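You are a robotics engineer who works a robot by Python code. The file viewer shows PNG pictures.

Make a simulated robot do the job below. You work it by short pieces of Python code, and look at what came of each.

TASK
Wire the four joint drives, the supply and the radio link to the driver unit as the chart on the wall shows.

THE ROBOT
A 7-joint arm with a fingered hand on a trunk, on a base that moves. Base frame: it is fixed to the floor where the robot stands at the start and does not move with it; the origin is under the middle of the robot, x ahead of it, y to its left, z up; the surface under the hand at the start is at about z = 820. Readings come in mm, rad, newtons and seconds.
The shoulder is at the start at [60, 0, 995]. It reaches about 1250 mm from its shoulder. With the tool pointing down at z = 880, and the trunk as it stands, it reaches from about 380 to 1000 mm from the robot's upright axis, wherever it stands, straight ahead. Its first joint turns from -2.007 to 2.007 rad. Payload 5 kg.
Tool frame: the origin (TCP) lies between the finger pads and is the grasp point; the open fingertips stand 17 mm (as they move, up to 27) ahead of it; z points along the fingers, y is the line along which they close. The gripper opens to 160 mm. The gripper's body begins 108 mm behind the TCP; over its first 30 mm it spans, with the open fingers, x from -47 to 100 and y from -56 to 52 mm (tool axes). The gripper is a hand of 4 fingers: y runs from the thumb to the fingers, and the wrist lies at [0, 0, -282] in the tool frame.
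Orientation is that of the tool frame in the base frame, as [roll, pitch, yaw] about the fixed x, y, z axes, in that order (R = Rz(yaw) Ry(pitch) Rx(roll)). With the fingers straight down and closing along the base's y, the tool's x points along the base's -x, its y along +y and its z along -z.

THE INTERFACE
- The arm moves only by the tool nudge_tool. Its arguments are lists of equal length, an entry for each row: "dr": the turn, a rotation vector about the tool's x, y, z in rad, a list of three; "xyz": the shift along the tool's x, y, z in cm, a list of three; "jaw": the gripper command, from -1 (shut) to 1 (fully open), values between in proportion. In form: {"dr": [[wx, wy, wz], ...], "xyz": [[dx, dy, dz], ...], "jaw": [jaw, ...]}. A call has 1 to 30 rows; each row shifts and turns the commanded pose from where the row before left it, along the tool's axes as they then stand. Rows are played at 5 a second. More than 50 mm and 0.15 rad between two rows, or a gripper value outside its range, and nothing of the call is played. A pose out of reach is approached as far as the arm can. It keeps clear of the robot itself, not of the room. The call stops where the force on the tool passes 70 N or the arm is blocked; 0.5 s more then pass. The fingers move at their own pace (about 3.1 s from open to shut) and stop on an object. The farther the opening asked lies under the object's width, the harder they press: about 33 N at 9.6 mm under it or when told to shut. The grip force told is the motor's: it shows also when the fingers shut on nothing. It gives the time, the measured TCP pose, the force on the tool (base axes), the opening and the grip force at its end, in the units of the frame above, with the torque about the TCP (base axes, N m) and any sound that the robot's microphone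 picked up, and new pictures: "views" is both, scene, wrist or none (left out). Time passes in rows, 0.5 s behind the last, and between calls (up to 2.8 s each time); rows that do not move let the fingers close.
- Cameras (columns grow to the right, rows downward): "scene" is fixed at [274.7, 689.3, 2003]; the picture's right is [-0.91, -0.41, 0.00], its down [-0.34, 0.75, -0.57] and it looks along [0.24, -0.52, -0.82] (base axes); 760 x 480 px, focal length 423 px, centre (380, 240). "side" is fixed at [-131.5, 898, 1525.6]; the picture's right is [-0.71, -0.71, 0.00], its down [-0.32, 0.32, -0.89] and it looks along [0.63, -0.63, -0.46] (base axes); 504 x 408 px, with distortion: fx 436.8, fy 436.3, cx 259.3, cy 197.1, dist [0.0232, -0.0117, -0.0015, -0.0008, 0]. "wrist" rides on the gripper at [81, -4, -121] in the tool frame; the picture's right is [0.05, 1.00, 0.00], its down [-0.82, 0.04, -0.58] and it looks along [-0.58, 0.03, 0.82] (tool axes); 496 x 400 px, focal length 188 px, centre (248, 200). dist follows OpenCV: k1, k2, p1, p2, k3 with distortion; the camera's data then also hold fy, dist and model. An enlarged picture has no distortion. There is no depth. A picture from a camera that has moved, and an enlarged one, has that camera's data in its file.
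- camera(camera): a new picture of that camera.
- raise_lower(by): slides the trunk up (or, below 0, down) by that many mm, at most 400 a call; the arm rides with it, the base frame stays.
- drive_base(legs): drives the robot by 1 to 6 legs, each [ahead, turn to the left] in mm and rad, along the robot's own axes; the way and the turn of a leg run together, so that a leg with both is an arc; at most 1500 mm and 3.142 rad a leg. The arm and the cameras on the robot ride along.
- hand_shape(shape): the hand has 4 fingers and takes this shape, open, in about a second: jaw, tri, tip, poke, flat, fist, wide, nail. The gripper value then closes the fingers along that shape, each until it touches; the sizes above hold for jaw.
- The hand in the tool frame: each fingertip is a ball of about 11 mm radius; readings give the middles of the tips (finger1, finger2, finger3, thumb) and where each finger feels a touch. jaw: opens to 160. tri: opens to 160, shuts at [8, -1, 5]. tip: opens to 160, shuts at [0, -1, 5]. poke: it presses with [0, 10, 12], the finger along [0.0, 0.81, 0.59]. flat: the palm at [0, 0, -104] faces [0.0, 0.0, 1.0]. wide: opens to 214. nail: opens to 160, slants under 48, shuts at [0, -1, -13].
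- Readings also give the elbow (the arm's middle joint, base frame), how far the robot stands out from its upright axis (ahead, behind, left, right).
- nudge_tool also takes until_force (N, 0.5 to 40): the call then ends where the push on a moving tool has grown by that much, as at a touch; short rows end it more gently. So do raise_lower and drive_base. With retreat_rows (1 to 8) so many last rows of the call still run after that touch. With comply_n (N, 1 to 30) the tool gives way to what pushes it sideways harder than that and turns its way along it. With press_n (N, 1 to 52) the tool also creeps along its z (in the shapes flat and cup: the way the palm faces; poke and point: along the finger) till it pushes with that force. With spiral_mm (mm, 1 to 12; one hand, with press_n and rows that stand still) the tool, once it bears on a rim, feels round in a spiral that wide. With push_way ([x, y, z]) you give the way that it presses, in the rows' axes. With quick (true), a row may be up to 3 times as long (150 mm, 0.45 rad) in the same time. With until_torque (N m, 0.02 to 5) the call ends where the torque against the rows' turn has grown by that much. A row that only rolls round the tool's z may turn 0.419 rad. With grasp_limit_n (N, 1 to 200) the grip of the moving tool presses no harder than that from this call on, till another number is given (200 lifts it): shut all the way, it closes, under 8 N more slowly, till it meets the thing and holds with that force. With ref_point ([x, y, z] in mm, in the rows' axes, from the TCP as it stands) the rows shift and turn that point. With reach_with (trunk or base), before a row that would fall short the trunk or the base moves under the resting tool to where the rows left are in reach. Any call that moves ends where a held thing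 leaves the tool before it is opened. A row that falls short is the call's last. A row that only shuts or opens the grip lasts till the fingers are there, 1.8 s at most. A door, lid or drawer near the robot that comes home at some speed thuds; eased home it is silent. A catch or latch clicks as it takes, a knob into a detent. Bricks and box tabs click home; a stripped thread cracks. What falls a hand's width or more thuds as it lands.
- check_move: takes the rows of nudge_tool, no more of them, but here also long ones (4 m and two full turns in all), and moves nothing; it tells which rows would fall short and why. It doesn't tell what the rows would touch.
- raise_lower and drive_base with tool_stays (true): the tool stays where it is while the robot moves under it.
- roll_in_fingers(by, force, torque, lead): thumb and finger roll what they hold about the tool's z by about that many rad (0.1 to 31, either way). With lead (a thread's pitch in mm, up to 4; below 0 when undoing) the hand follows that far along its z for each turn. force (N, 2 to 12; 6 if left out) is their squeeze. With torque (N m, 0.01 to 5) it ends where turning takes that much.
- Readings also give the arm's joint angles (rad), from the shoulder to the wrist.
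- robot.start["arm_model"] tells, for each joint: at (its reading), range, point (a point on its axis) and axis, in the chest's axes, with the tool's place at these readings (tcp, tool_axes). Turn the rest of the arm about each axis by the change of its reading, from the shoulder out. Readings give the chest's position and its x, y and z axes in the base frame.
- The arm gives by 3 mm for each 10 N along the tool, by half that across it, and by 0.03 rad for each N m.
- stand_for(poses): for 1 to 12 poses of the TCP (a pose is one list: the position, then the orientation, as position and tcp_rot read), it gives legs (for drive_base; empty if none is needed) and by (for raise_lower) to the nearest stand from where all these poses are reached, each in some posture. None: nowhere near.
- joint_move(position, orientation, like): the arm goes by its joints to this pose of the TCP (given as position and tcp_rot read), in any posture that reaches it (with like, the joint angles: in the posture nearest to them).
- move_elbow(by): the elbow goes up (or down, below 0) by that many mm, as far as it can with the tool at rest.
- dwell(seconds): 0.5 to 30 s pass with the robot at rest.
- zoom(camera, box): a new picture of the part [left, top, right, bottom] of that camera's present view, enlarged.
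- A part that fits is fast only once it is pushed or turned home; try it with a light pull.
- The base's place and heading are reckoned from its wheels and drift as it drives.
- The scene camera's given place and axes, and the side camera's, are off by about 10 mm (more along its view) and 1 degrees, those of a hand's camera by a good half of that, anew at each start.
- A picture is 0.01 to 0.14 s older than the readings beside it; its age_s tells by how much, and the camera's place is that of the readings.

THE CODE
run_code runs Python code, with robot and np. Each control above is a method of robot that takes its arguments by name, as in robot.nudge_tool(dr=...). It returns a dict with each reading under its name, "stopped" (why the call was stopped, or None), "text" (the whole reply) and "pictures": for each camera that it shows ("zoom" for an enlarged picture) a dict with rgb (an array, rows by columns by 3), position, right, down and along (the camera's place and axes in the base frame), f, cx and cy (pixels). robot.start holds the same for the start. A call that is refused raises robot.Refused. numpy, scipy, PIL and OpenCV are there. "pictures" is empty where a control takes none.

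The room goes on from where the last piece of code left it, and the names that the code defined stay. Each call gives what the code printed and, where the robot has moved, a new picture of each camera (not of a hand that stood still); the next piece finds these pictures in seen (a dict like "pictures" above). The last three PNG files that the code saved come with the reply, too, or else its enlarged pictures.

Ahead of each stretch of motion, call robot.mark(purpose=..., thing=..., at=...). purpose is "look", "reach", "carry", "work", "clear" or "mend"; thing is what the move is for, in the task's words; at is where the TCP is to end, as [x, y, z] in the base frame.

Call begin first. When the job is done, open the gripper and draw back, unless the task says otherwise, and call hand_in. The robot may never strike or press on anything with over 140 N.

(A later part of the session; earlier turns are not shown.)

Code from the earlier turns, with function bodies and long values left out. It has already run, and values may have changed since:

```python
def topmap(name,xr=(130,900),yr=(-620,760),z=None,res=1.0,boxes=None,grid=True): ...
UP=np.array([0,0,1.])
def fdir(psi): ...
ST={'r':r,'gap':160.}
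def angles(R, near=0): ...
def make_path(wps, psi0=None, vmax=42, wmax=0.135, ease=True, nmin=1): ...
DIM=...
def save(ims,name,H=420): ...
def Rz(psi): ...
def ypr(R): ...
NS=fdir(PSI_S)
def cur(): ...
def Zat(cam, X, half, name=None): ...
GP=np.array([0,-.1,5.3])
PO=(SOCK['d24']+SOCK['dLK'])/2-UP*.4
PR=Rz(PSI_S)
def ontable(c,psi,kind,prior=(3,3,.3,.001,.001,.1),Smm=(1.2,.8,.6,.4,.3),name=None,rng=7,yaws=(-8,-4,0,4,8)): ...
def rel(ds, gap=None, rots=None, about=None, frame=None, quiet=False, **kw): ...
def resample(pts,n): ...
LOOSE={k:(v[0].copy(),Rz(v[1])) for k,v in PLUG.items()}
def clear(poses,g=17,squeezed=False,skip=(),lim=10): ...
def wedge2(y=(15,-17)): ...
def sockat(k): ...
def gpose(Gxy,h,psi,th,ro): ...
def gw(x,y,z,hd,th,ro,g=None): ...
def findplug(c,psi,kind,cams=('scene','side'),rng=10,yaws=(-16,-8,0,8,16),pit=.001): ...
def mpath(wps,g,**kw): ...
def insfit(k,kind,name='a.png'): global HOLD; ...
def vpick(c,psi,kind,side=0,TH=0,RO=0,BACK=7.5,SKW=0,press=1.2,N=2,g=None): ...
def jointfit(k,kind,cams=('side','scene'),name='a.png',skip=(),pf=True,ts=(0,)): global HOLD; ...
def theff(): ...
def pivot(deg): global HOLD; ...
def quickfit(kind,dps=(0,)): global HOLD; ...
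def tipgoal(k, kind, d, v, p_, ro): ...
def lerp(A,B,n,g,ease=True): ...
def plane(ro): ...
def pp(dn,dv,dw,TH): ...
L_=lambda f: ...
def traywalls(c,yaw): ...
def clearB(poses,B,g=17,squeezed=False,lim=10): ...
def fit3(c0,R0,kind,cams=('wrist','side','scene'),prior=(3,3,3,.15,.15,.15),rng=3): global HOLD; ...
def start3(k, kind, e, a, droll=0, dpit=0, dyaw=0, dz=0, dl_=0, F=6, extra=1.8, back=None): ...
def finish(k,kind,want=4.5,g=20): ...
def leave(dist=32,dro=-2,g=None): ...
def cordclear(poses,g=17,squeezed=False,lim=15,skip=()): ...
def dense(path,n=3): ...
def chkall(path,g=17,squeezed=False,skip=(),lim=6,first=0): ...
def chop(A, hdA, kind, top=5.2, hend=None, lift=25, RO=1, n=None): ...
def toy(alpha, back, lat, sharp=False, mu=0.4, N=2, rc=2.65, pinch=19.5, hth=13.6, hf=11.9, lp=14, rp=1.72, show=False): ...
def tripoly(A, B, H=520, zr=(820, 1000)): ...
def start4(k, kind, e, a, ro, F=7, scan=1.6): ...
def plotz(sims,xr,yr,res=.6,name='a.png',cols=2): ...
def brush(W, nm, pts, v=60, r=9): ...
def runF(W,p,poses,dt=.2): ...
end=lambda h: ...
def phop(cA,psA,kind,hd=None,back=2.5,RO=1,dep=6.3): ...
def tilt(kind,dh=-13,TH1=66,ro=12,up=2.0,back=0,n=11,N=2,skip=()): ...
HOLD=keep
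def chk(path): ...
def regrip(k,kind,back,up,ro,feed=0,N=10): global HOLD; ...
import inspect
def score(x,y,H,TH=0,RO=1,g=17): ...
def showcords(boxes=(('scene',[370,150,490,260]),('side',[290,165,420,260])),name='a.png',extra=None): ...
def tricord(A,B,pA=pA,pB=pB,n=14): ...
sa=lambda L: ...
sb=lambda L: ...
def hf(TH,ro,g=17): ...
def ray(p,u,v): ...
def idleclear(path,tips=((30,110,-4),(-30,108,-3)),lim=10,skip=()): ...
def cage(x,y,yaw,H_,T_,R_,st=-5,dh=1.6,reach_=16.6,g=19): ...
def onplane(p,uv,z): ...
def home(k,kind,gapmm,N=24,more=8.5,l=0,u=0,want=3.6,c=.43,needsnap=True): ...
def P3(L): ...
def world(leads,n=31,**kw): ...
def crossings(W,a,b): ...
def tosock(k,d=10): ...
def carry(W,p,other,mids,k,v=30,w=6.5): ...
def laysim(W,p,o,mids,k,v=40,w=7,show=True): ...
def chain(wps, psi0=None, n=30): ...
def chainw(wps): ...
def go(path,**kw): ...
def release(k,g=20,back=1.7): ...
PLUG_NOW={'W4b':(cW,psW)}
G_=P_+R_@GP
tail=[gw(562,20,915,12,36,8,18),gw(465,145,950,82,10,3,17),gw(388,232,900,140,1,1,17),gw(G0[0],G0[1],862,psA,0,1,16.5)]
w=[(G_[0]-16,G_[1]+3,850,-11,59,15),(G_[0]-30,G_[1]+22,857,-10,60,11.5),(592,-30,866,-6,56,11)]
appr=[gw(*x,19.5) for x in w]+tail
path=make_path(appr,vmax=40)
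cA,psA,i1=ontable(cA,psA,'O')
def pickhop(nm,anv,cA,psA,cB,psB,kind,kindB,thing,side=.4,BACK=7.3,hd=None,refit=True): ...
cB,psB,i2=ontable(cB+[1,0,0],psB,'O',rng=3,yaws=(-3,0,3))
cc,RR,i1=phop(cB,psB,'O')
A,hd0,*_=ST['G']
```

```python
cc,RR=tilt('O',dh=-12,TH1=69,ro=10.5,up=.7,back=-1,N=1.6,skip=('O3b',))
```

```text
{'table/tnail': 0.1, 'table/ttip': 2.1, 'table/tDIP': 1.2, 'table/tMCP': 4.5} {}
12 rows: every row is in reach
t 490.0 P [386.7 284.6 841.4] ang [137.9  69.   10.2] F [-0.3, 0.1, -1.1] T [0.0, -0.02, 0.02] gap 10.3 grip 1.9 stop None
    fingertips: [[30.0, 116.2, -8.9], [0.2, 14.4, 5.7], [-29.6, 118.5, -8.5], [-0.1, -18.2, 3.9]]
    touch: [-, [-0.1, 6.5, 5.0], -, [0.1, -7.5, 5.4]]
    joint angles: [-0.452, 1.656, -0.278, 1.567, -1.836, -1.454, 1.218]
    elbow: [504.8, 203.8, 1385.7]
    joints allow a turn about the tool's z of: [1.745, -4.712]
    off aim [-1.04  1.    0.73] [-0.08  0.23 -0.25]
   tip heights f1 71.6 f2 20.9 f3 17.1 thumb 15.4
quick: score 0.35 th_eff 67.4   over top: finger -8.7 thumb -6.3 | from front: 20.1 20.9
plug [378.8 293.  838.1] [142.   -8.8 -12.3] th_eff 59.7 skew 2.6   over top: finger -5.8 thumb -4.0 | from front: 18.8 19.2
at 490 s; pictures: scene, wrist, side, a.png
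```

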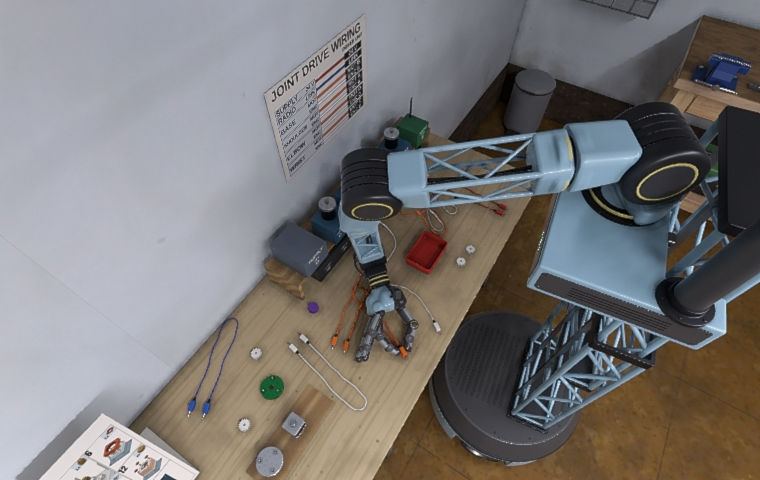

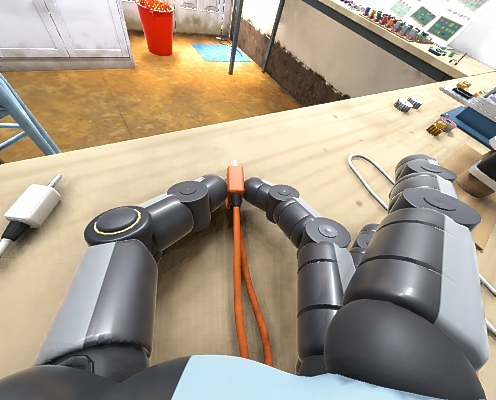

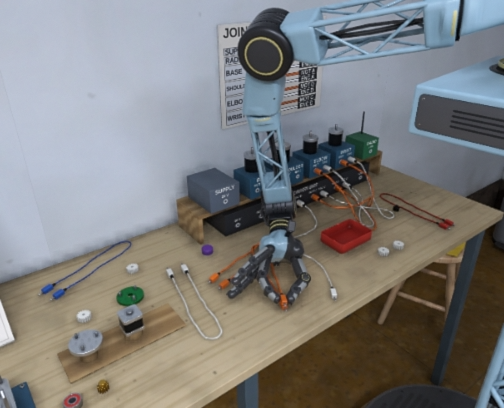

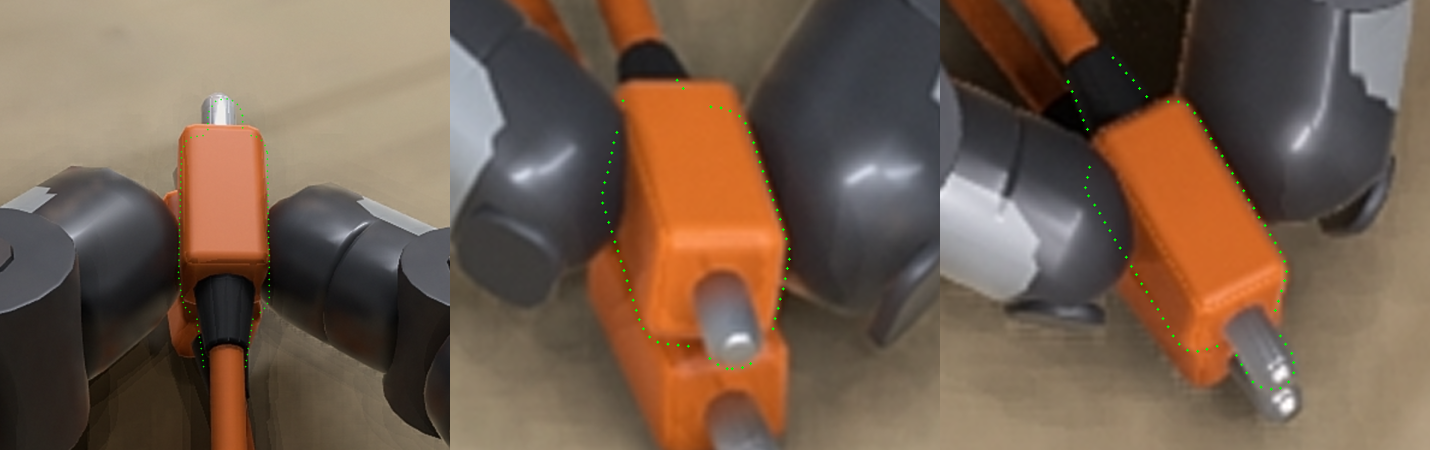

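```python
def sethold(th,front=20.3,depth=-7.2):
    global HOLD
    t=np.radians(th); f=np.array([np.cos(t),0,np.sin(t)]); u=np.array([np.sin(t),0,-np.cos(t)])
    HOLD=(np.array([0,-.3,5.1])+f*(front-13)-u*(depth+6.5),np.stack([f,np.cross(u,f),u],1)); wedge2()
def hoverpose(k,kind,d,TH,ro,dyaw=0,v=0):
    ST['pan']=(PO,PR); ST['RO']=ro
    Pg,Rg=tipgoal(k,kind,d,v,TH-theff(),ro); tp=Pg+Rg@(HOLD[0]+HOLD[1][:,0]*(13+DIM[kind]['lp'])); Q=Rz(dyaw); Pg,Rg=tp+Q@(Pg-tp),Q@Rg
    return (Pg,*angles(Rg),0)
sethold(62,20.5)
hv=hoverpose('dMB','O',11,58,22,-2.5)
for t1,t2 in ((58,48),(50,40)):
    path=mpath([gw(390,280,880,133,64,10),gw(422,232,955,108,t1,10),gw(490,115,1005,55,t2,10),gw(552,25,925,10,52,16),gw(594,-24,858,-8,57,20.5),hv],0,psi0=138,vmax=38)
    chkall(path,g=10,squeezed=True,skip=('O3b',),lim=7,first=1); t_=chk(path); print(t_)
    if 'every' in t_: break
```

```text
over top: finger -7.7 thumb -6.7 | from front: 19.6 21.5
23 rows {'table/tnail': 5.9, 'table/ttip': 6.9} {'O2lo/f3': 11.5}
every row is in reach
at 490 s; pictures: scene, wrist, side
```

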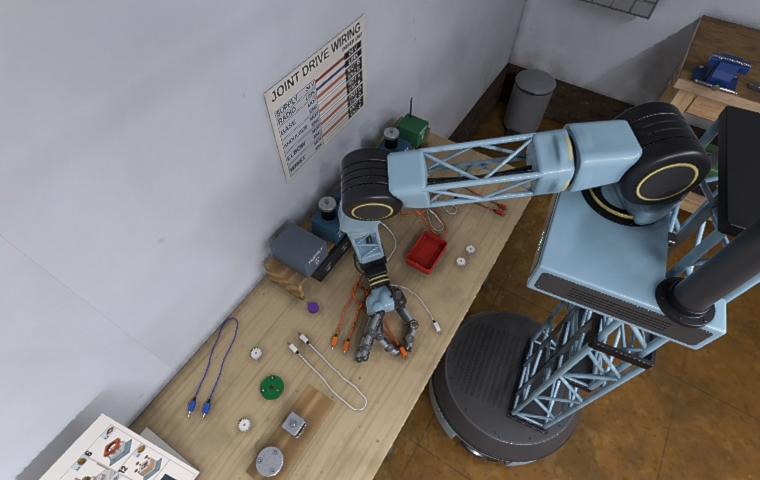

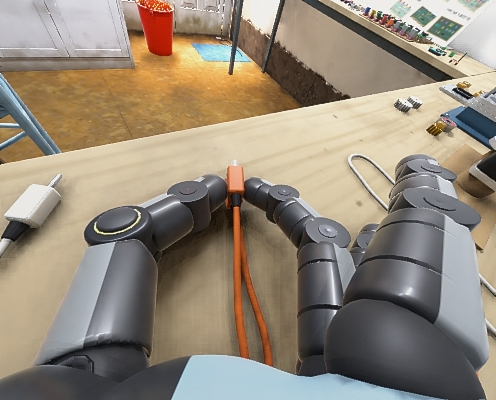

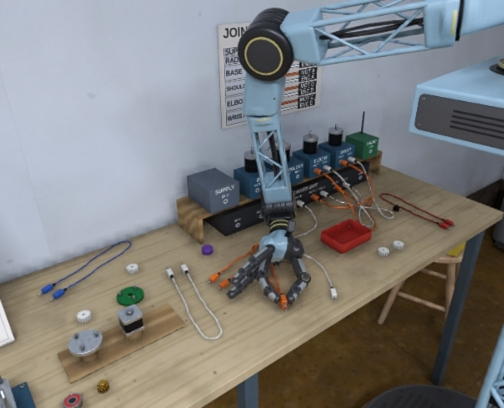

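```python
A=ST['cmd']
robot.mark(purpose='carry',thing='base motor lead (orange) to driver MOT B',at=path[-1][0].round().tolist())
r=go([(A[0]+UP*.6,A[1],0)]+path,grasp_limit_n=10)
quickfit('O',dps=(-6,0,6)); e,a=jointfit('dMB','O')
```

```text
24 rows: every row is in reach
t 495.7 P [624.3 -45.9 849.8] ang [-10.2  58.   21.6] F [0.2, -0.3, 0.1] T [0.01, 0.0, 0.01] gap 8.6 grip 9.6 stop None
    fingertips: [[30.7, 94.9, 4.9], [0.4, 13.4, 5.8], [-29.9, 95.7, 3.6], [-0.5, -15.9, 3.4]]
    touch: [-, [0.6, 7.5, 4.1], -, [0.1, -6.1, 3.6]]
    joint angles: [0.045, 1.588, 0.141, 2.005, 0.382, -1.525, 1.168]
    elbow: [557.6, -16.0, 1417.6]
    joints allow a turn about the tool's z of: [1.92, -2.793]
    off aim [-0.09 -0.32  1.2 ] [ 0.3  -0.07 -0.09]
quick: score 0.54 th_eff 63.3   over top: finger -7.2 thumb -7.2 | from front: 20.5 20.0
panel shift [-1.07 -1.45  0.86] turn [ 0.02  0.08 -0.17] R 7.13 SM:48/0.04 SE:48/0.05 dMA:48/0.05 dEA:48/0.05
pts [95, 13, 38] th_eff 63.8 skew 4.2   over top: finger -8.2 thumb -8.2 | from front: 19.9 19.4
dMB pin tip: in -10.61 left 2.34 up -0.05 | yaw -0.6 pitch(up) -6.8
at 496 s; pictures: scene, wrist, side, a.png
```

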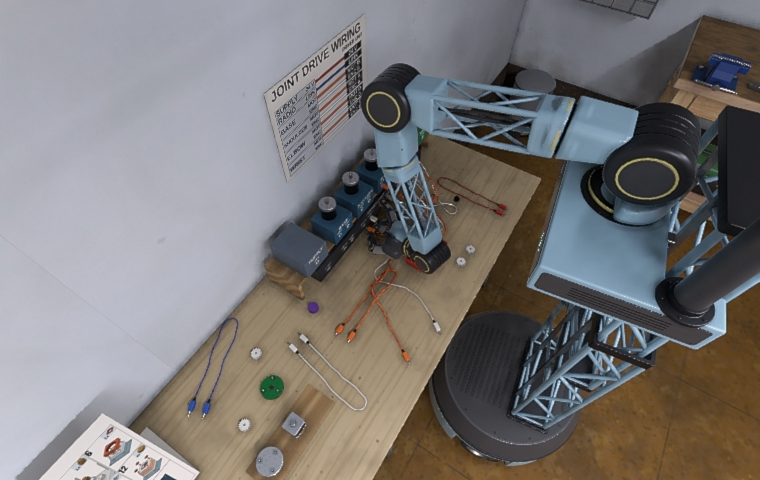

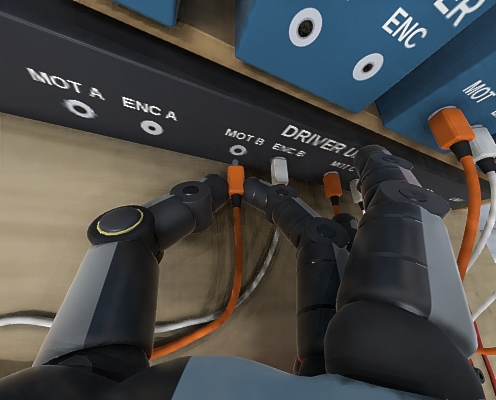

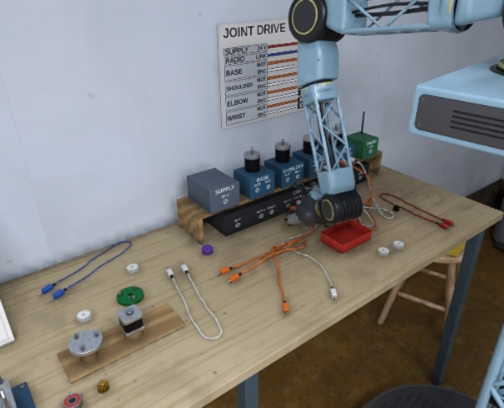

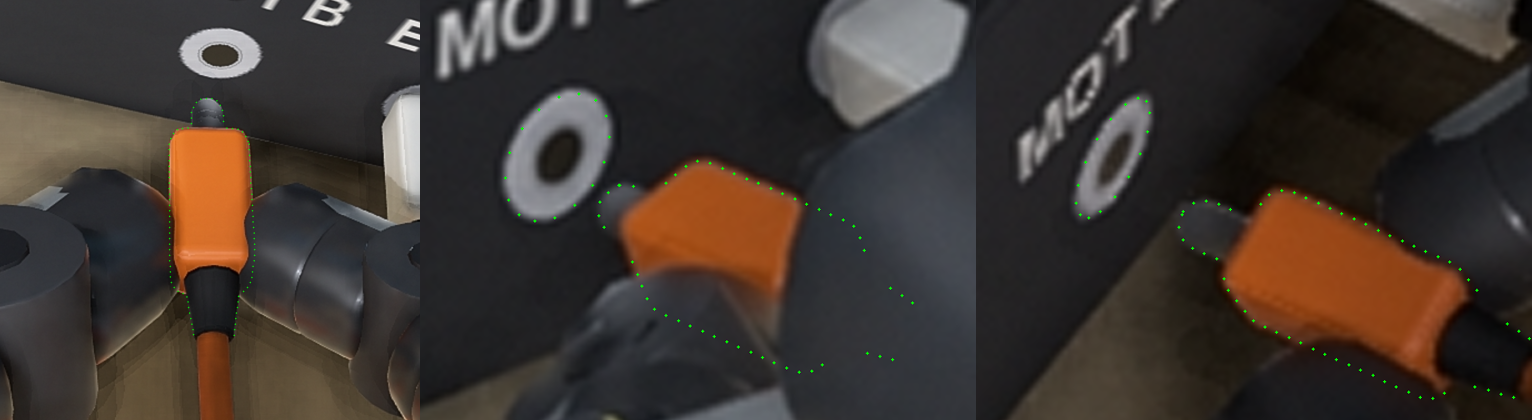

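```python
robot.mark(purpose='work',thing='plug into driver MOT B: start the pin',at=sockat('dMB'))
r=start3('dMB','O',e,a,dpit=1.5,droll=.5); g_=insfit('dMB','O')
```

```text
t 497.6 P [636.7 -48.3 846.7] ang [-10.8  59.6  22.3] F [-5.3, 0.2, 0.7] T [0.01, -0.02, -0.04] gap 9.1 grip 10.1 stop None
    fingertips: [[30.7, 94.9, 4.9], [-0.9, 13.0, 4.9], [-29.9, 95.7, 3.6], [-0.5, -15.9, 3.4]]
    touch: [-, [-0.2, 7.4, 4.9], -, [-0.3, -6.0, 4.3]]
    joint angles: [0.042, 1.599, 0.134, 1.969, 0.384, -1.527, 1.159]
    elbow: [556.3, -16.0, 1409.8]
    joints allow a turn about the tool's z of: [1.92, -2.793]
    F panel [-5.3 -0.5  0.7]
panel shift [-0.35 -0.91  0.27] turn [ 0.08 -0.04 -0.14] R 7.13 SM:48/0.04 SE:48/0.05 dMA:48/0.05 dEA:48/0.04
dMB body to face 6.59 mm | yaw -0.4 pitch(up) -0.5 tool c [ 4.37  0.3  10.11]
   over top: finger -7.6 thumb -7.9 | from front: 19.4 19.7
at 498 s; pictures: scene, wrist, side, a.png
```

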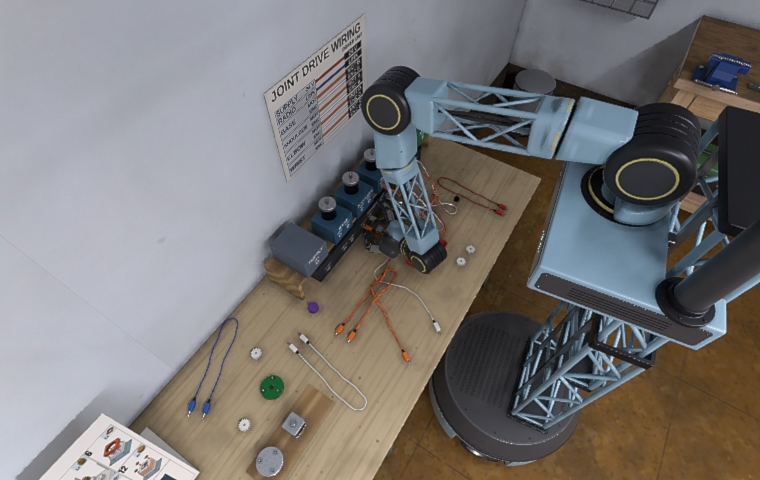

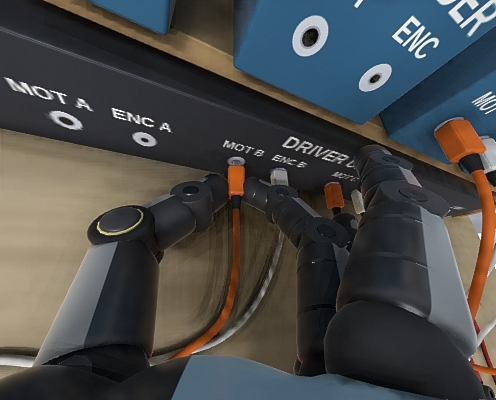

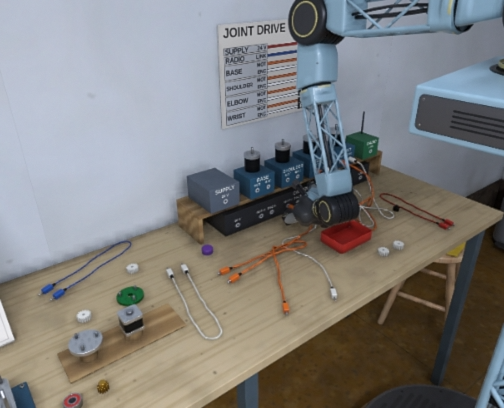

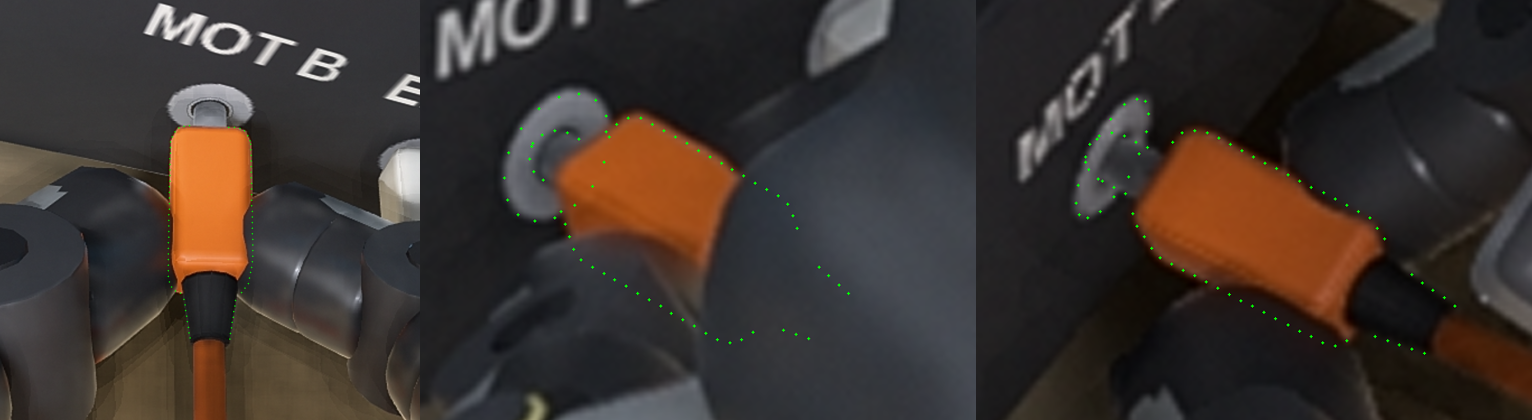

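```python
ST['unroll']=3
def release(k,g=20,back=1.7):
    robot.mark(purpose='clear',thing='plug in '+k,at=(np.array(sockat(k))-NS*25+UP*12).round().tolist())
    u=ST.get('unroll',0); P_,R_=cur(); g=ST.get('gopen',g)
    return rel([[back,0,0]]*3,gap=[ST['gap'],g,g+.01],rots=[[u*.6,0,0],[u,0,0],[u,0,0]],about=P_+R_@GP,quiet=True,grasp_limit_n=2)
ST['gopen']=18
ok=home('dMB','O',6.6,N=24,more=6.5,c=.47); print(ok)
```

```text
t 499.3 P [645.8 -50.2 845.6] ang [-10.9  59.4  22.3] F [-17.2, 1.5, -1.2] T [0.0, -0.02, -0.06] gap 9.3 grip 23.8 stop None
    fingertips: [[30.7, 94.9, 4.9], [-0.9, 13.0, 4.9], [-29.8, 94.6, 5.1], [0.4, -14.1, 3.5]]
    touch: [-, [-0.7, 8.1, 4.6], -, [-0.6, -5.3, 3.4]]
    joint angles: [0.045, 1.593, 0.136, 1.955, 0.386, -1.506, 1.15]
    elbow: [555.7, -19.3, 1412.1]
    joints allow a turn about the tool's z of: [1.92, -2.793]
    heard: snap
    F panel [-17.2  -0.9  -1.2]
panel shift [-0.13  0.11 -0.17] turn [ 0.1   0.04 -0.03] R 7.12 SM:48/0.04 SE:48/0.05 dMA:48/0.05 dEA:48/0.04
dMB body to face 0.01 mm | yaw 0.8 pitch(up) -0.4 tool c [3.84 0.97 8.99]
   over top: finger -7.1 thumb -8.7 | from front: 18.4 18.1
t 500.6 back 9.8 pull [ 2.1 -0.3  0.5] []
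panel shift [-0.85 -0.13 -0.18] turn [-0.03 -0.03  0.03] R 7.12 SM:48/0.04 SE:48/0.05 dMA:48/0.04 dEA:48/0.04
dMB body to face -0.03 mm | yaw 0.8 pitch(up) 0.0 tool c [ 4.3   0.71 10.22]
held 2.1 N; let go 13.3 ['EE', 'EM', 'WE', 'WM', 'dEB', 'dEC', 'dED', 'dMB', 'dMC', 'dMD']
True
at 502 s; pictures: scene, wrist, side, a.png, b.png
```

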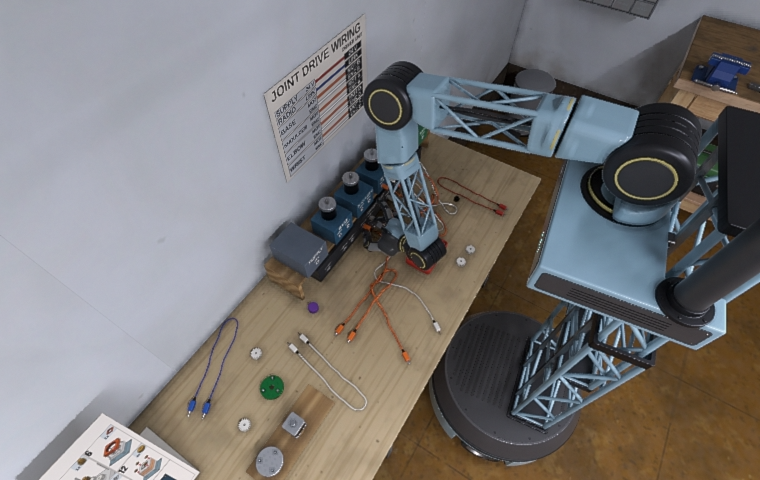

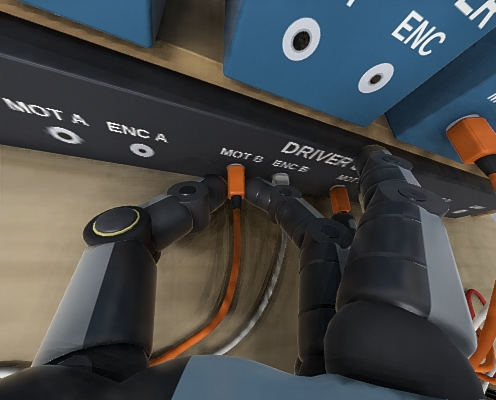

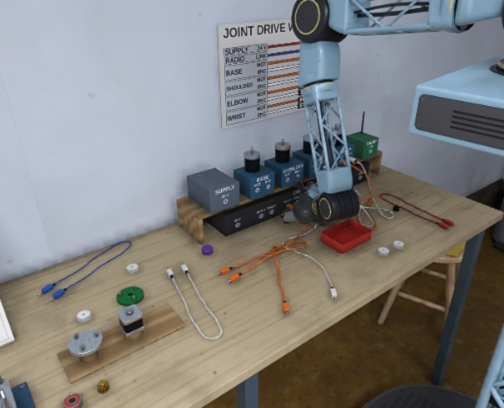

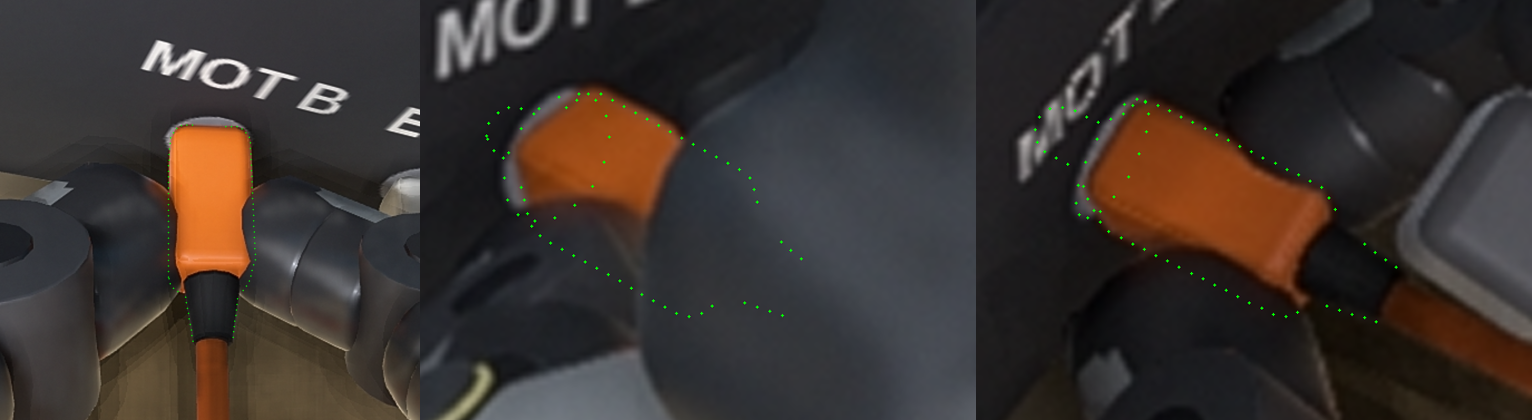

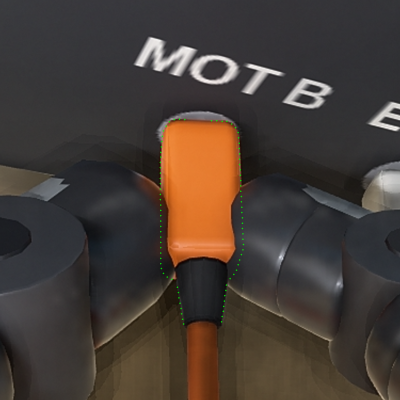

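```python
topmap('b.png',xr=(275,760),yr=(-120,560),res=.55)
a_=Zat('side',np.array([530,120,824.]),75)['rgb']; b_=Zat('scene',np.array([530,120,824.]),75)['rgb']; save([a_,b_],'a.png',600)
```

```text
at 502 s; pictures: b.png, a.png
```

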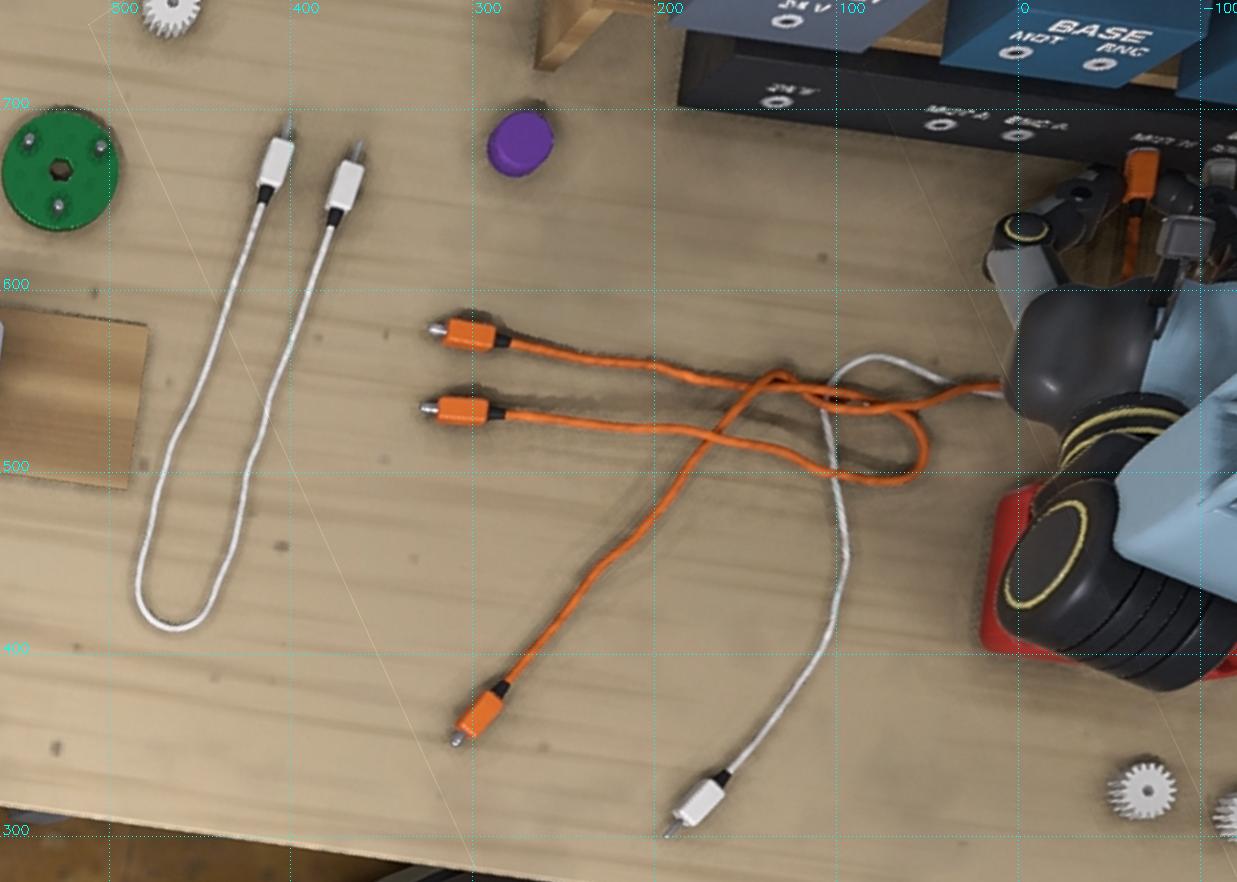

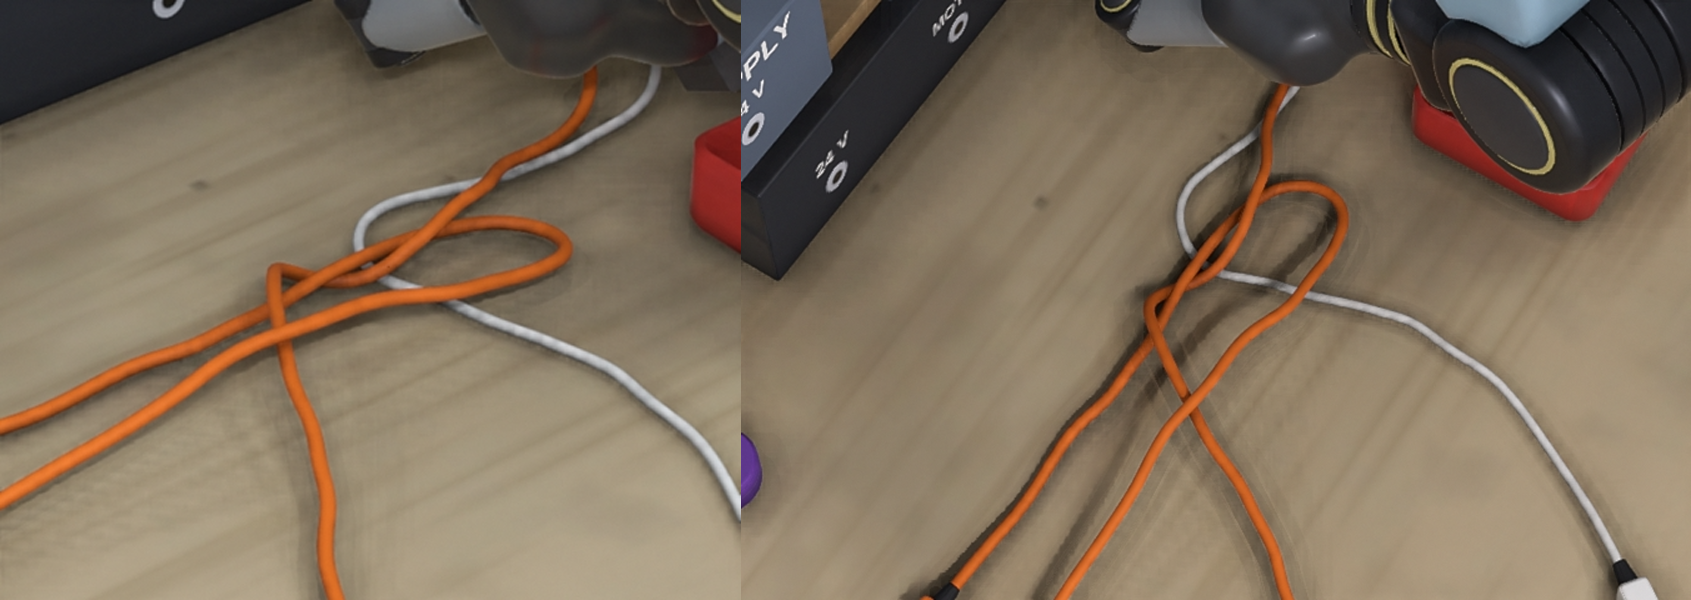

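```python
WW3=world(['W3'],n=21); ss=[]
for p,o,mids in (('W3a','W3b',[(640,410,900,-19,0),(590,400,1080,-17,0),(590,250,1130,-12,0),(585,30,1060,-8,0),(578,-75,985,-8,0)]),
                 ('W3b','W3a',[(630,378,900,-19,0),(590,380,1080,-17,0),(590,250,1130,-12,0),(585,30,1060,-8,0),(578,-75,985,-8,0)]),
                 ('W3a','W3b',[(640,410,900,-19,0),(590,400,1100,-17,0),(590,230,1180,-12,0),(585,-20,1120,-8,0),(575,-90,1010,-8,0)]),
                 ('W3b','W3a',[(630,378,900,-19,0),(590,380,1100,-17,0),(590,230,1180,-12,0),(585,-20,1120,-8,0),(575,-90,1010,-8,0)])):
    W,n_=laysim(WW3,p,o,mids,'SE',v=36,show=False); W.report(['W3a','W3b'],p+' %d rows'%n_); ss.append((W,p))
    low=np.vstack([X[0][X[0][:,2]<838] for X in W.log]); print('   nearest low pass to O4a, O4b, cap:',[round(np.linalg.norm(low[:,:2]-t_,axis=1).min()) for t_ in ((575,303),(535,307),(680,277))])
plotz(ss,(380,760),(-150,520),res=1.0)
```

```text
W3a 25 rows W3a [650 -88 938] [-8  0  0] | W3b [618 295 827] [70  0  0] {}
   nearest low pass to O4a, O4b, cap: [42, 75, 57]
W3b 24 rows W3a [605 269 829] [79  0 40] | W3b [650 -88 938] [-8  0  0] {}
   nearest low pass to O4a, O4b, cap: [42, 69, 33]
W3a 28 rows W3a [650 -88 938] [-8  0  0] | W3b [590 254 827] [70  0  0] {'tray': 0.024}
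   nearest low pass to O4a, O4b, cap: [45, 80, 54]
W3b 27 rows W3a [605 225 827] [66  0 90] | W3b [650 -88 938] [-8  0  0] {'tray': 0.008}
   nearest low pass to O4a, O4b, cap: [66, 70, 27]
at 502 s; pictures: a.png
```

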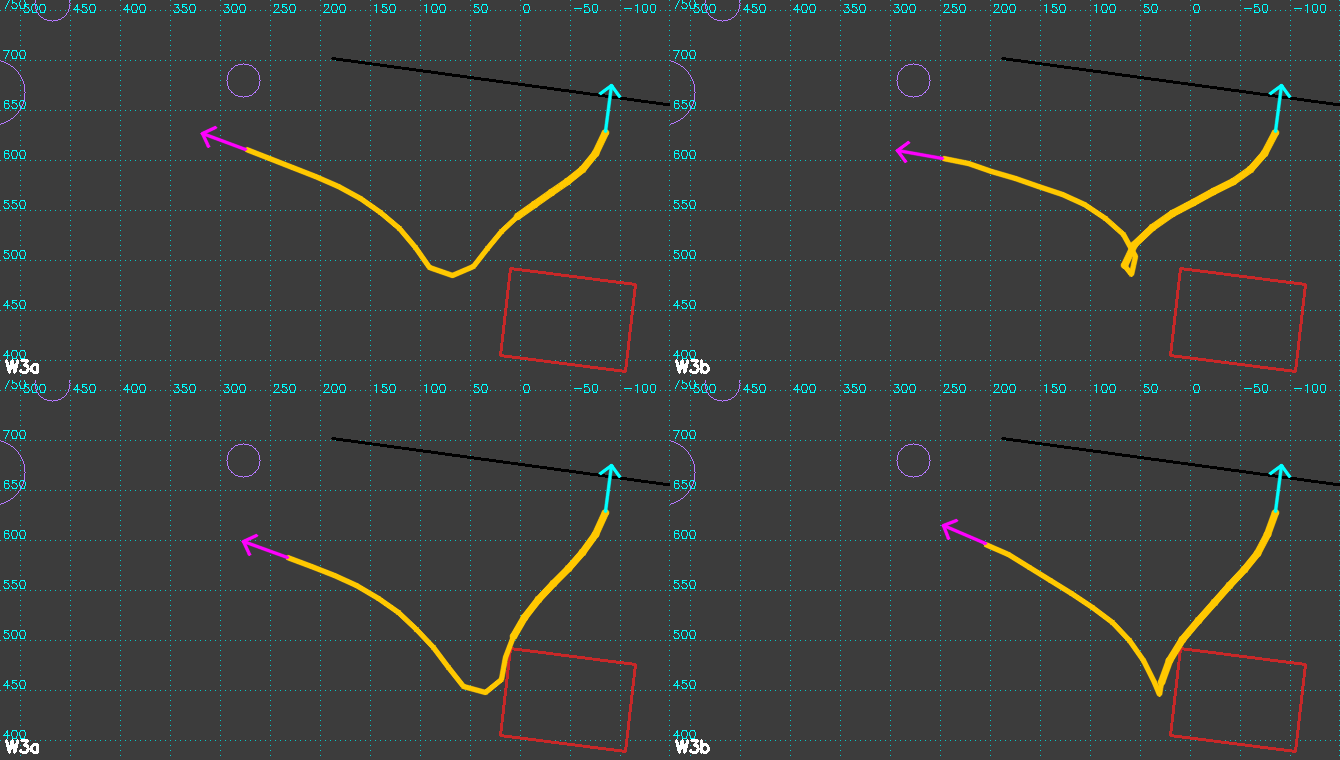

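```python
def pickroom(c_,psi,skip=()):
    G_=c_-fdir(psi)*7; ps=[gpose(G_,h,psi,0,1) for h in (12.5,30)]; d=clear(ps,g=17,skip=('table','W3a','W3b')+tuple(skip),lim=25); return d
ss=[]
for nm_ in ('O3a',): LOOSE.pop(nm_,None)
for k_,xy,ps_ in (('O4a',(575,303),80),('O4b',(535,307),88),('O3b',(368,297),138)):
    c_,p_,_=findplug(xy,ps_,'O'); LOOSE[k_]=(c_,Rz(p_)); PLUG_NOW[k_]=(c_,p_)
for p,o,k,mids in (('W3a','W3b','SE',[(640,405,900,-19,0),(605,370,1030,-17,0),(600,220,1060,-12,0),(598,20,990,-8,0),(590,-70,960,-8,0)]),
                 ('W3a','W3b','SE',[(630,405,900,-19,0),(560,380,1030,-17,0),(540,220,1060,-12,0),(560,20,990,-8,0),(585,-70,960,-8,0)]),
                 ('W3a','W3b','dEA',[(640,405,900,-19,0),(605,380,1060,-17,0),(605,230,1080,-12,0),(600,70,950,-8,0)]),
                 ('W3b','W3a','dEA',[(630,378,900,-19,0),(605,370,1060,-17,0),(605,230,1080,-12,0),(600,70,950,-8,0)])):
    W,n_=laysim(WW3,p,o,mids,k,v=36,show=False); W.report(['W3a','W3b'],p+' %d rows'%n_); ss.append((W,p+' '+k)); c_,R_=W.pose(o)
    low=np.vstack([X[0][X[0][:,2]<838] for X in W.log]); print('   nearest low pass to O4a, O4b, cap:',[round(np.linalg.norm(low[:,:2]-t_,axis=1).min()) for t_ in ((575,303),(535,307),(680,277))],pickroom(c_,ypr(R_)[0]))
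plotz(ss,(380,760),(-150,520),res=1.0)
```

```text
found [574.6 303.8 826.2] [79.8 -0.  -0. ]
found [532.7 308.4 828.1] [86.  0. -0.]
found [366.9 298.1 826.2] [139.6  -0.    0. ]
W3a 22 rows W3a [650 -88 938] [-8  0  0] | W3b [601 298 827] [73  0  0] {}
   nearest low pass to O4a, O4b, cap: [5, 12, 65] {'shelfL/f3': 10.7, 'shelfL/f1': 13.2, 'cap/fDIP': 21.5, 'cap/f1': 24.5, 'cap/ftip': 22.4, 'cap/fmid': 20.9, 'O4a/tDIP': 11.7, 'O4a/tnail': -0.9, 'O4a/tmid': 9.7, 'O4a/ttip': -12.1, 'O4b/tDIP': 21.7, 'O4b/tmid': 21.1, 'O4b/ttip': 22.2, 'shelf/f3': 16.7, 'shelf/f1': 22.6, 'supply/f3': 17.2}
W3a 22 rows W3a [650 -88 938] [-8  0  0] | W3b [565 306 827] [81  0  0] {}
   nearest low pass to O4a, O4b, cap: [3, 2, 103] {'cap/f3': 11.6, 'cap/f1': 15.0, 'O4a/tnail': 23.4, 'O4a/fDIP': 18.4, 'O4a/ftip': -7.2, 'O4a/fmid': 17.0, 'O4a/ttip': 11.3, 'O4b/tDIP': 9.8, 'O4b/tnail': 2.9, 'O4b/tmid': 7.8, 'O4b/ttip': -8.7}
W3a 22 rows W3a [665  16 844] [-8  0  0] | W3b [688 391 827] [51  0  0] {}
   nearest low pass to O4a, O4b, cap: [7, 27, 67] {'shelfL/f3': 20.1}
W3b 21 rows W3a [688 334 827] [54  0  0] | W3b [665  16 844] [-8  0  0] {}
   nearest low pass to O4a, O4b, cap: [18, 43, 29] {'shelfL/f3': -18.6, 'shelfL/f1': 20.7, 'shelfL/fPIP': 19.9, 'cap/fDIP': 17.1, 'cap/ftip': 16.8, 'cap/fmid': 21.1, 'shelf/f3': -15.9, 'shelf/fPIP': 19.6, 'supply/f3': 9.9}
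at 502 s; pictures: a.png
```

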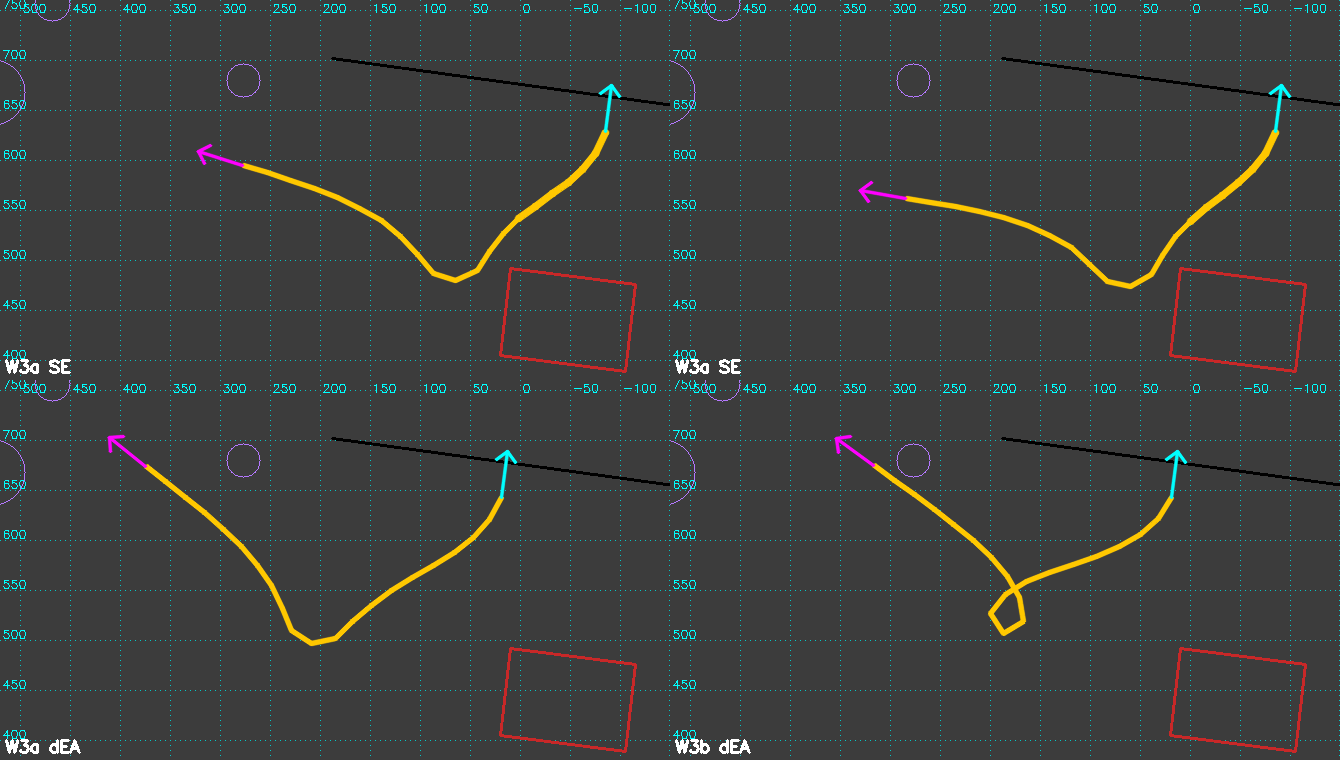

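```python
ss=[]
for p,o,k,mids in (('W3a','W3b','dEA',[(635,410,900,-19,0),(540,420,1150,-25,0),(450,390,1260,-30,0),(440,270,1220,-25,0),(510,110,1020,-12,0),(570,45,900,-8,0)]),
                 ('W3a','W3b','dEA',[(635,410,900,-19,0),(560,420,1200,-25,0),(480,395,1330,-30,0),(455,290,1290,-25,0),(520,120,1050,-12,0),(570,45,900,-8,0)]),
                 ('W3b','W3a','dEA',[(625,385,900,-19,0),(540,420,1150,-25,0),(450,390,1260,-30,0),(440,270,1220,-25,0),(510,110,1020,-12,0),(570,45,900,-8,0)]),
                 ('W3b','W3a','dEA',[(625,385,900,-19,0),(560,420,1200,-25,0),(480,395,1330,-30,0),(455,290,1290,-25,0),(520,120,1050,-12,0),(570,45,900,-8,0)]),
                 ('W3a','W3b','SE',[(635,410,900,-19,0),(540,420,1150,-25,0),(450,390,1260,-30,0),(440,260,1220,-25,0),(510,50,1070,-12,0),(570,-55,970,-8,0)]),
                 ('W3b','W3a','SE',[(625,385,900,-19,0),(540,420,1150,-25,0),(450,390,1260,-30,0),(440,260,1220,-25,0),(510,50,1070,-12,0),(570,-55,970,-8,0)])):
    W,n_=laysim(WW3,p,o,mids,k,v=40,show=False); W.report(['W3a','W3b'],p+' %d rows'%n_); ss.append((W,p+' '+k)); c_,R_=W.pose(o)
    low=np.vstack([resample(X[0],60)[resample(X[0],60)[:,2]<838] for X in W.log]); print('   nearest low pass to O4a, O4b, cap, O3b:',[round(np.linalg.norm(low[:,:2]-t_,axis=1).min()) for t_ in ((577,315),(534,318),(680,277),(367,298))],pickroom(c_,ypr(R_)[0]))
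plotz(ss,(340,760),(-150,520),res=1.25,cols=3)
```

```text
W3a 29 rows W3a [665  16 844] [-8  0  0] | W3b [509 422 827] [89  0  0] {}
   nearest low pass to O4a, O4b, cap, O3b: [75, 32, 131, 80] {}
W3a 32 rows W3a [665  16 844] [-8  0  0] | W3b [427 406 827] [109   0   0] {}
   nearest low pass to O4a, O4b, cap, O3b: [80, 88, 128, 46] {}
W3b 29 rows W3a [499 405 827] [93  0 90] | W3b [665  16 844] [-8  0  0] {}
   nearest low pass to O4a, O4b, cap, O3b: [76, 38, 105, 73] {}
W3b 32 rows W3a [428 395 827] [ 100    0 -180] | W3b [665  16 844] [-8  0  0] {}
   nearest low pass to O4a, O4b, cap, O3b: [72, 82, 94, 38] {}
W3a 29 rows W3a [650 -88 938] [-8  0  0] | W3b [500 315 829] [ 98   0 -27] {}
   nearest low pass to O4a, O4b, cap, O3b: [80, 50, 131, 83] {'O4a/fDIP': 23.5, 'O4a/fmid': 23.9, 'O4b/fDIP': 6.5, 'O4b/ftip': -7.6, 'O4b/fmid': 5.0}
W3b 29 rows W3a [513 299 827] [96  0 90] | W3b [650 -88 938] [-8  0  0] {}
   nearest low pass to O4a, O4b, cap, O3b: [74, 39, 105, 100] {'cap/f3': 19.4, 'O4a/fDIP': 13.2, 'O4a/ftip': 13.5, 'O4a/fmid': 12.2, 'O4b/fDIP': 10.1, 'O4b/ftip': -9.1, 'O4b/fmid': 9.4, 'O4b/ttip': 20.5}
at 502 s; pictures: a.png
```

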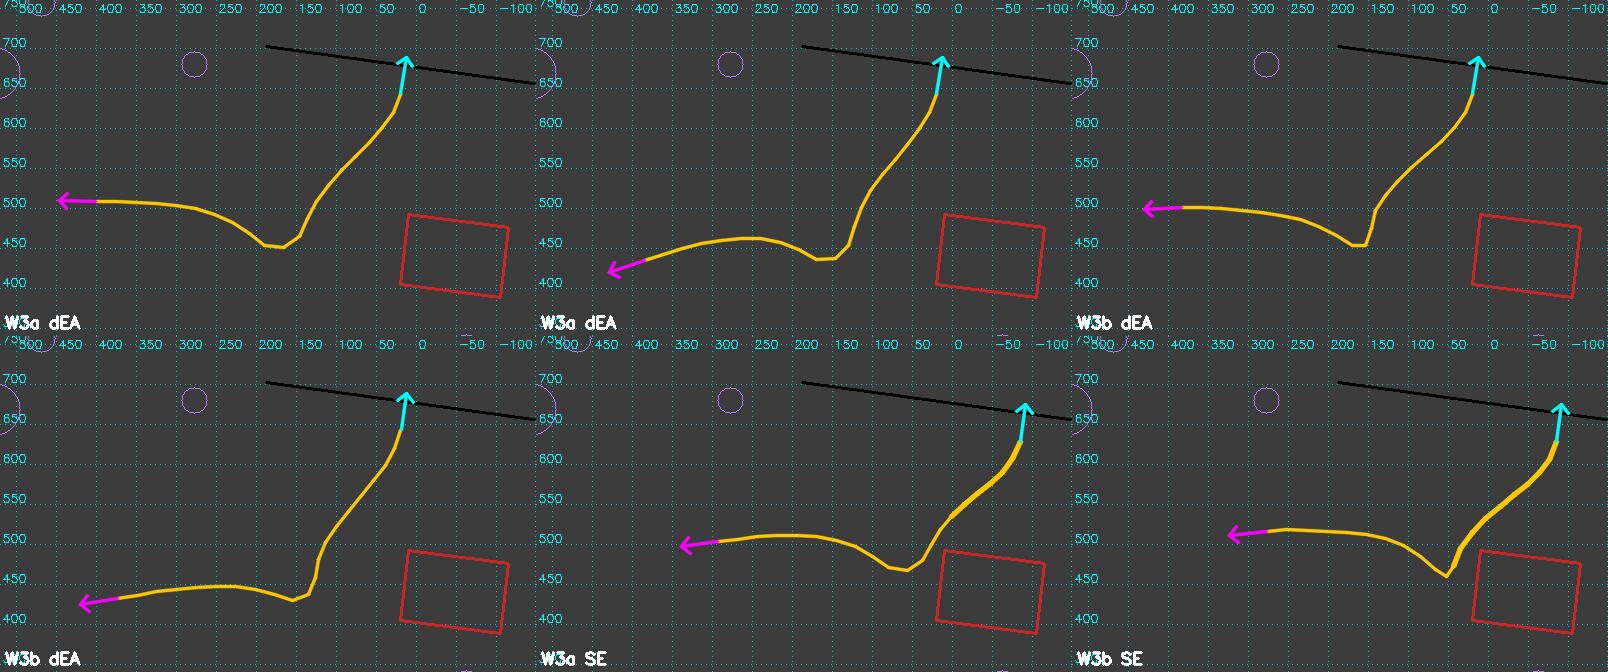

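```python
ss=[]
for p,o,k,mids in (('W3a','W3b','dEA',[(635,410,900,-19,0),(545,420,1150,-28,0),(460,385,1265,-38,0),(445,190,1245,-55,0),(495,95,1080,-40,0),(570,45,900,-14,0)]),
                 ('W3a','W3b','dEA',[(635,410,900,-19,0),(545,420,1170,-28,0),(465,385,1290,-38,0),(455,200,1275,-55,0),(500,100,1090,-40,0),(570,45,900,-14,0)]),
                 ('W3a','W3b','dEA',[(635,410,900,-19,0),(545,420,1150,-28,0),(450,385,1265,-38,0),(430,160,1230,-58,0),(490,80,1070,-40,0),(570,45,900,-14,0)]),
                 ('W3b','W3a','dEA',[(625,385,900,-19,0),(545,420,1150,-28,0),(460,385,1265,-38,0),(445,190,1245,-55,0),(495,95,1080,-40,0),(570,45,900,-14,0)])):
    W,n_=laysim(WW3,p,o,mids,k,v=40,show=False); W.report(['W3a','W3b'],p+' %d rows'%n_); ss.append((W,p+' '+k)); c_,R_=W.pose(o)
    low=np.vstack([resample(X[0],60)[resample(X[0],60)[:,2]<838] for X in W.log]); print('   nearest low pass to O4a, O4b, cap, O3b:',[round(np.linalg.norm(low[:,:2]-t_,axis=1).min()) for t_ in ((577,315),(534,318),(680,277),(367,298))],pickroom(c_,ypr(R_)[0]))
plotz(ss,(340,760),(-150,520),res=1.25,cols=2)
cA,psA,ims=findplug((655,372),-19,'W'); cB,psB,ims2=findplug((668,410),-19,'W')
```

```text
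W3a 31 rows W3a [665  16 844] [-8  0  0] | W3b [496 387 827] [89  0  0] {}
   nearest low pass to O4a, O4b, cap, O3b: [80, 51, 131, 100] {}
W3a 32 rows W3a [665  16 844] [-8  0  0] | W3b [446 372 829] [102   0 -38] {}
   nearest low pass to O4a, O4b, cap, O3b: [80, 85, 131, 75] {}
W3a 31 rows W3a [665  16 844] [-8  0  0] | W3b [472 381 827] [95  0  0] {}
   nearest low pass to O4a, O4b, cap, O3b: [80, 69, 131, 87] {}
W3b 31 rows W3a [483 376 827] [93  0 90] | W3b [665  16 844] [-8  0  0] {}
   nearest low pass to O4a, O4b, cap, O3b: [76, 42, 104, 97] {}
found [655.3 372.1 826.2] [-18.6   0.   -0. ]
found [668.  410.  826.1] [-18.6   0.   -0. ]
at 502 s; pictures: a.png
```

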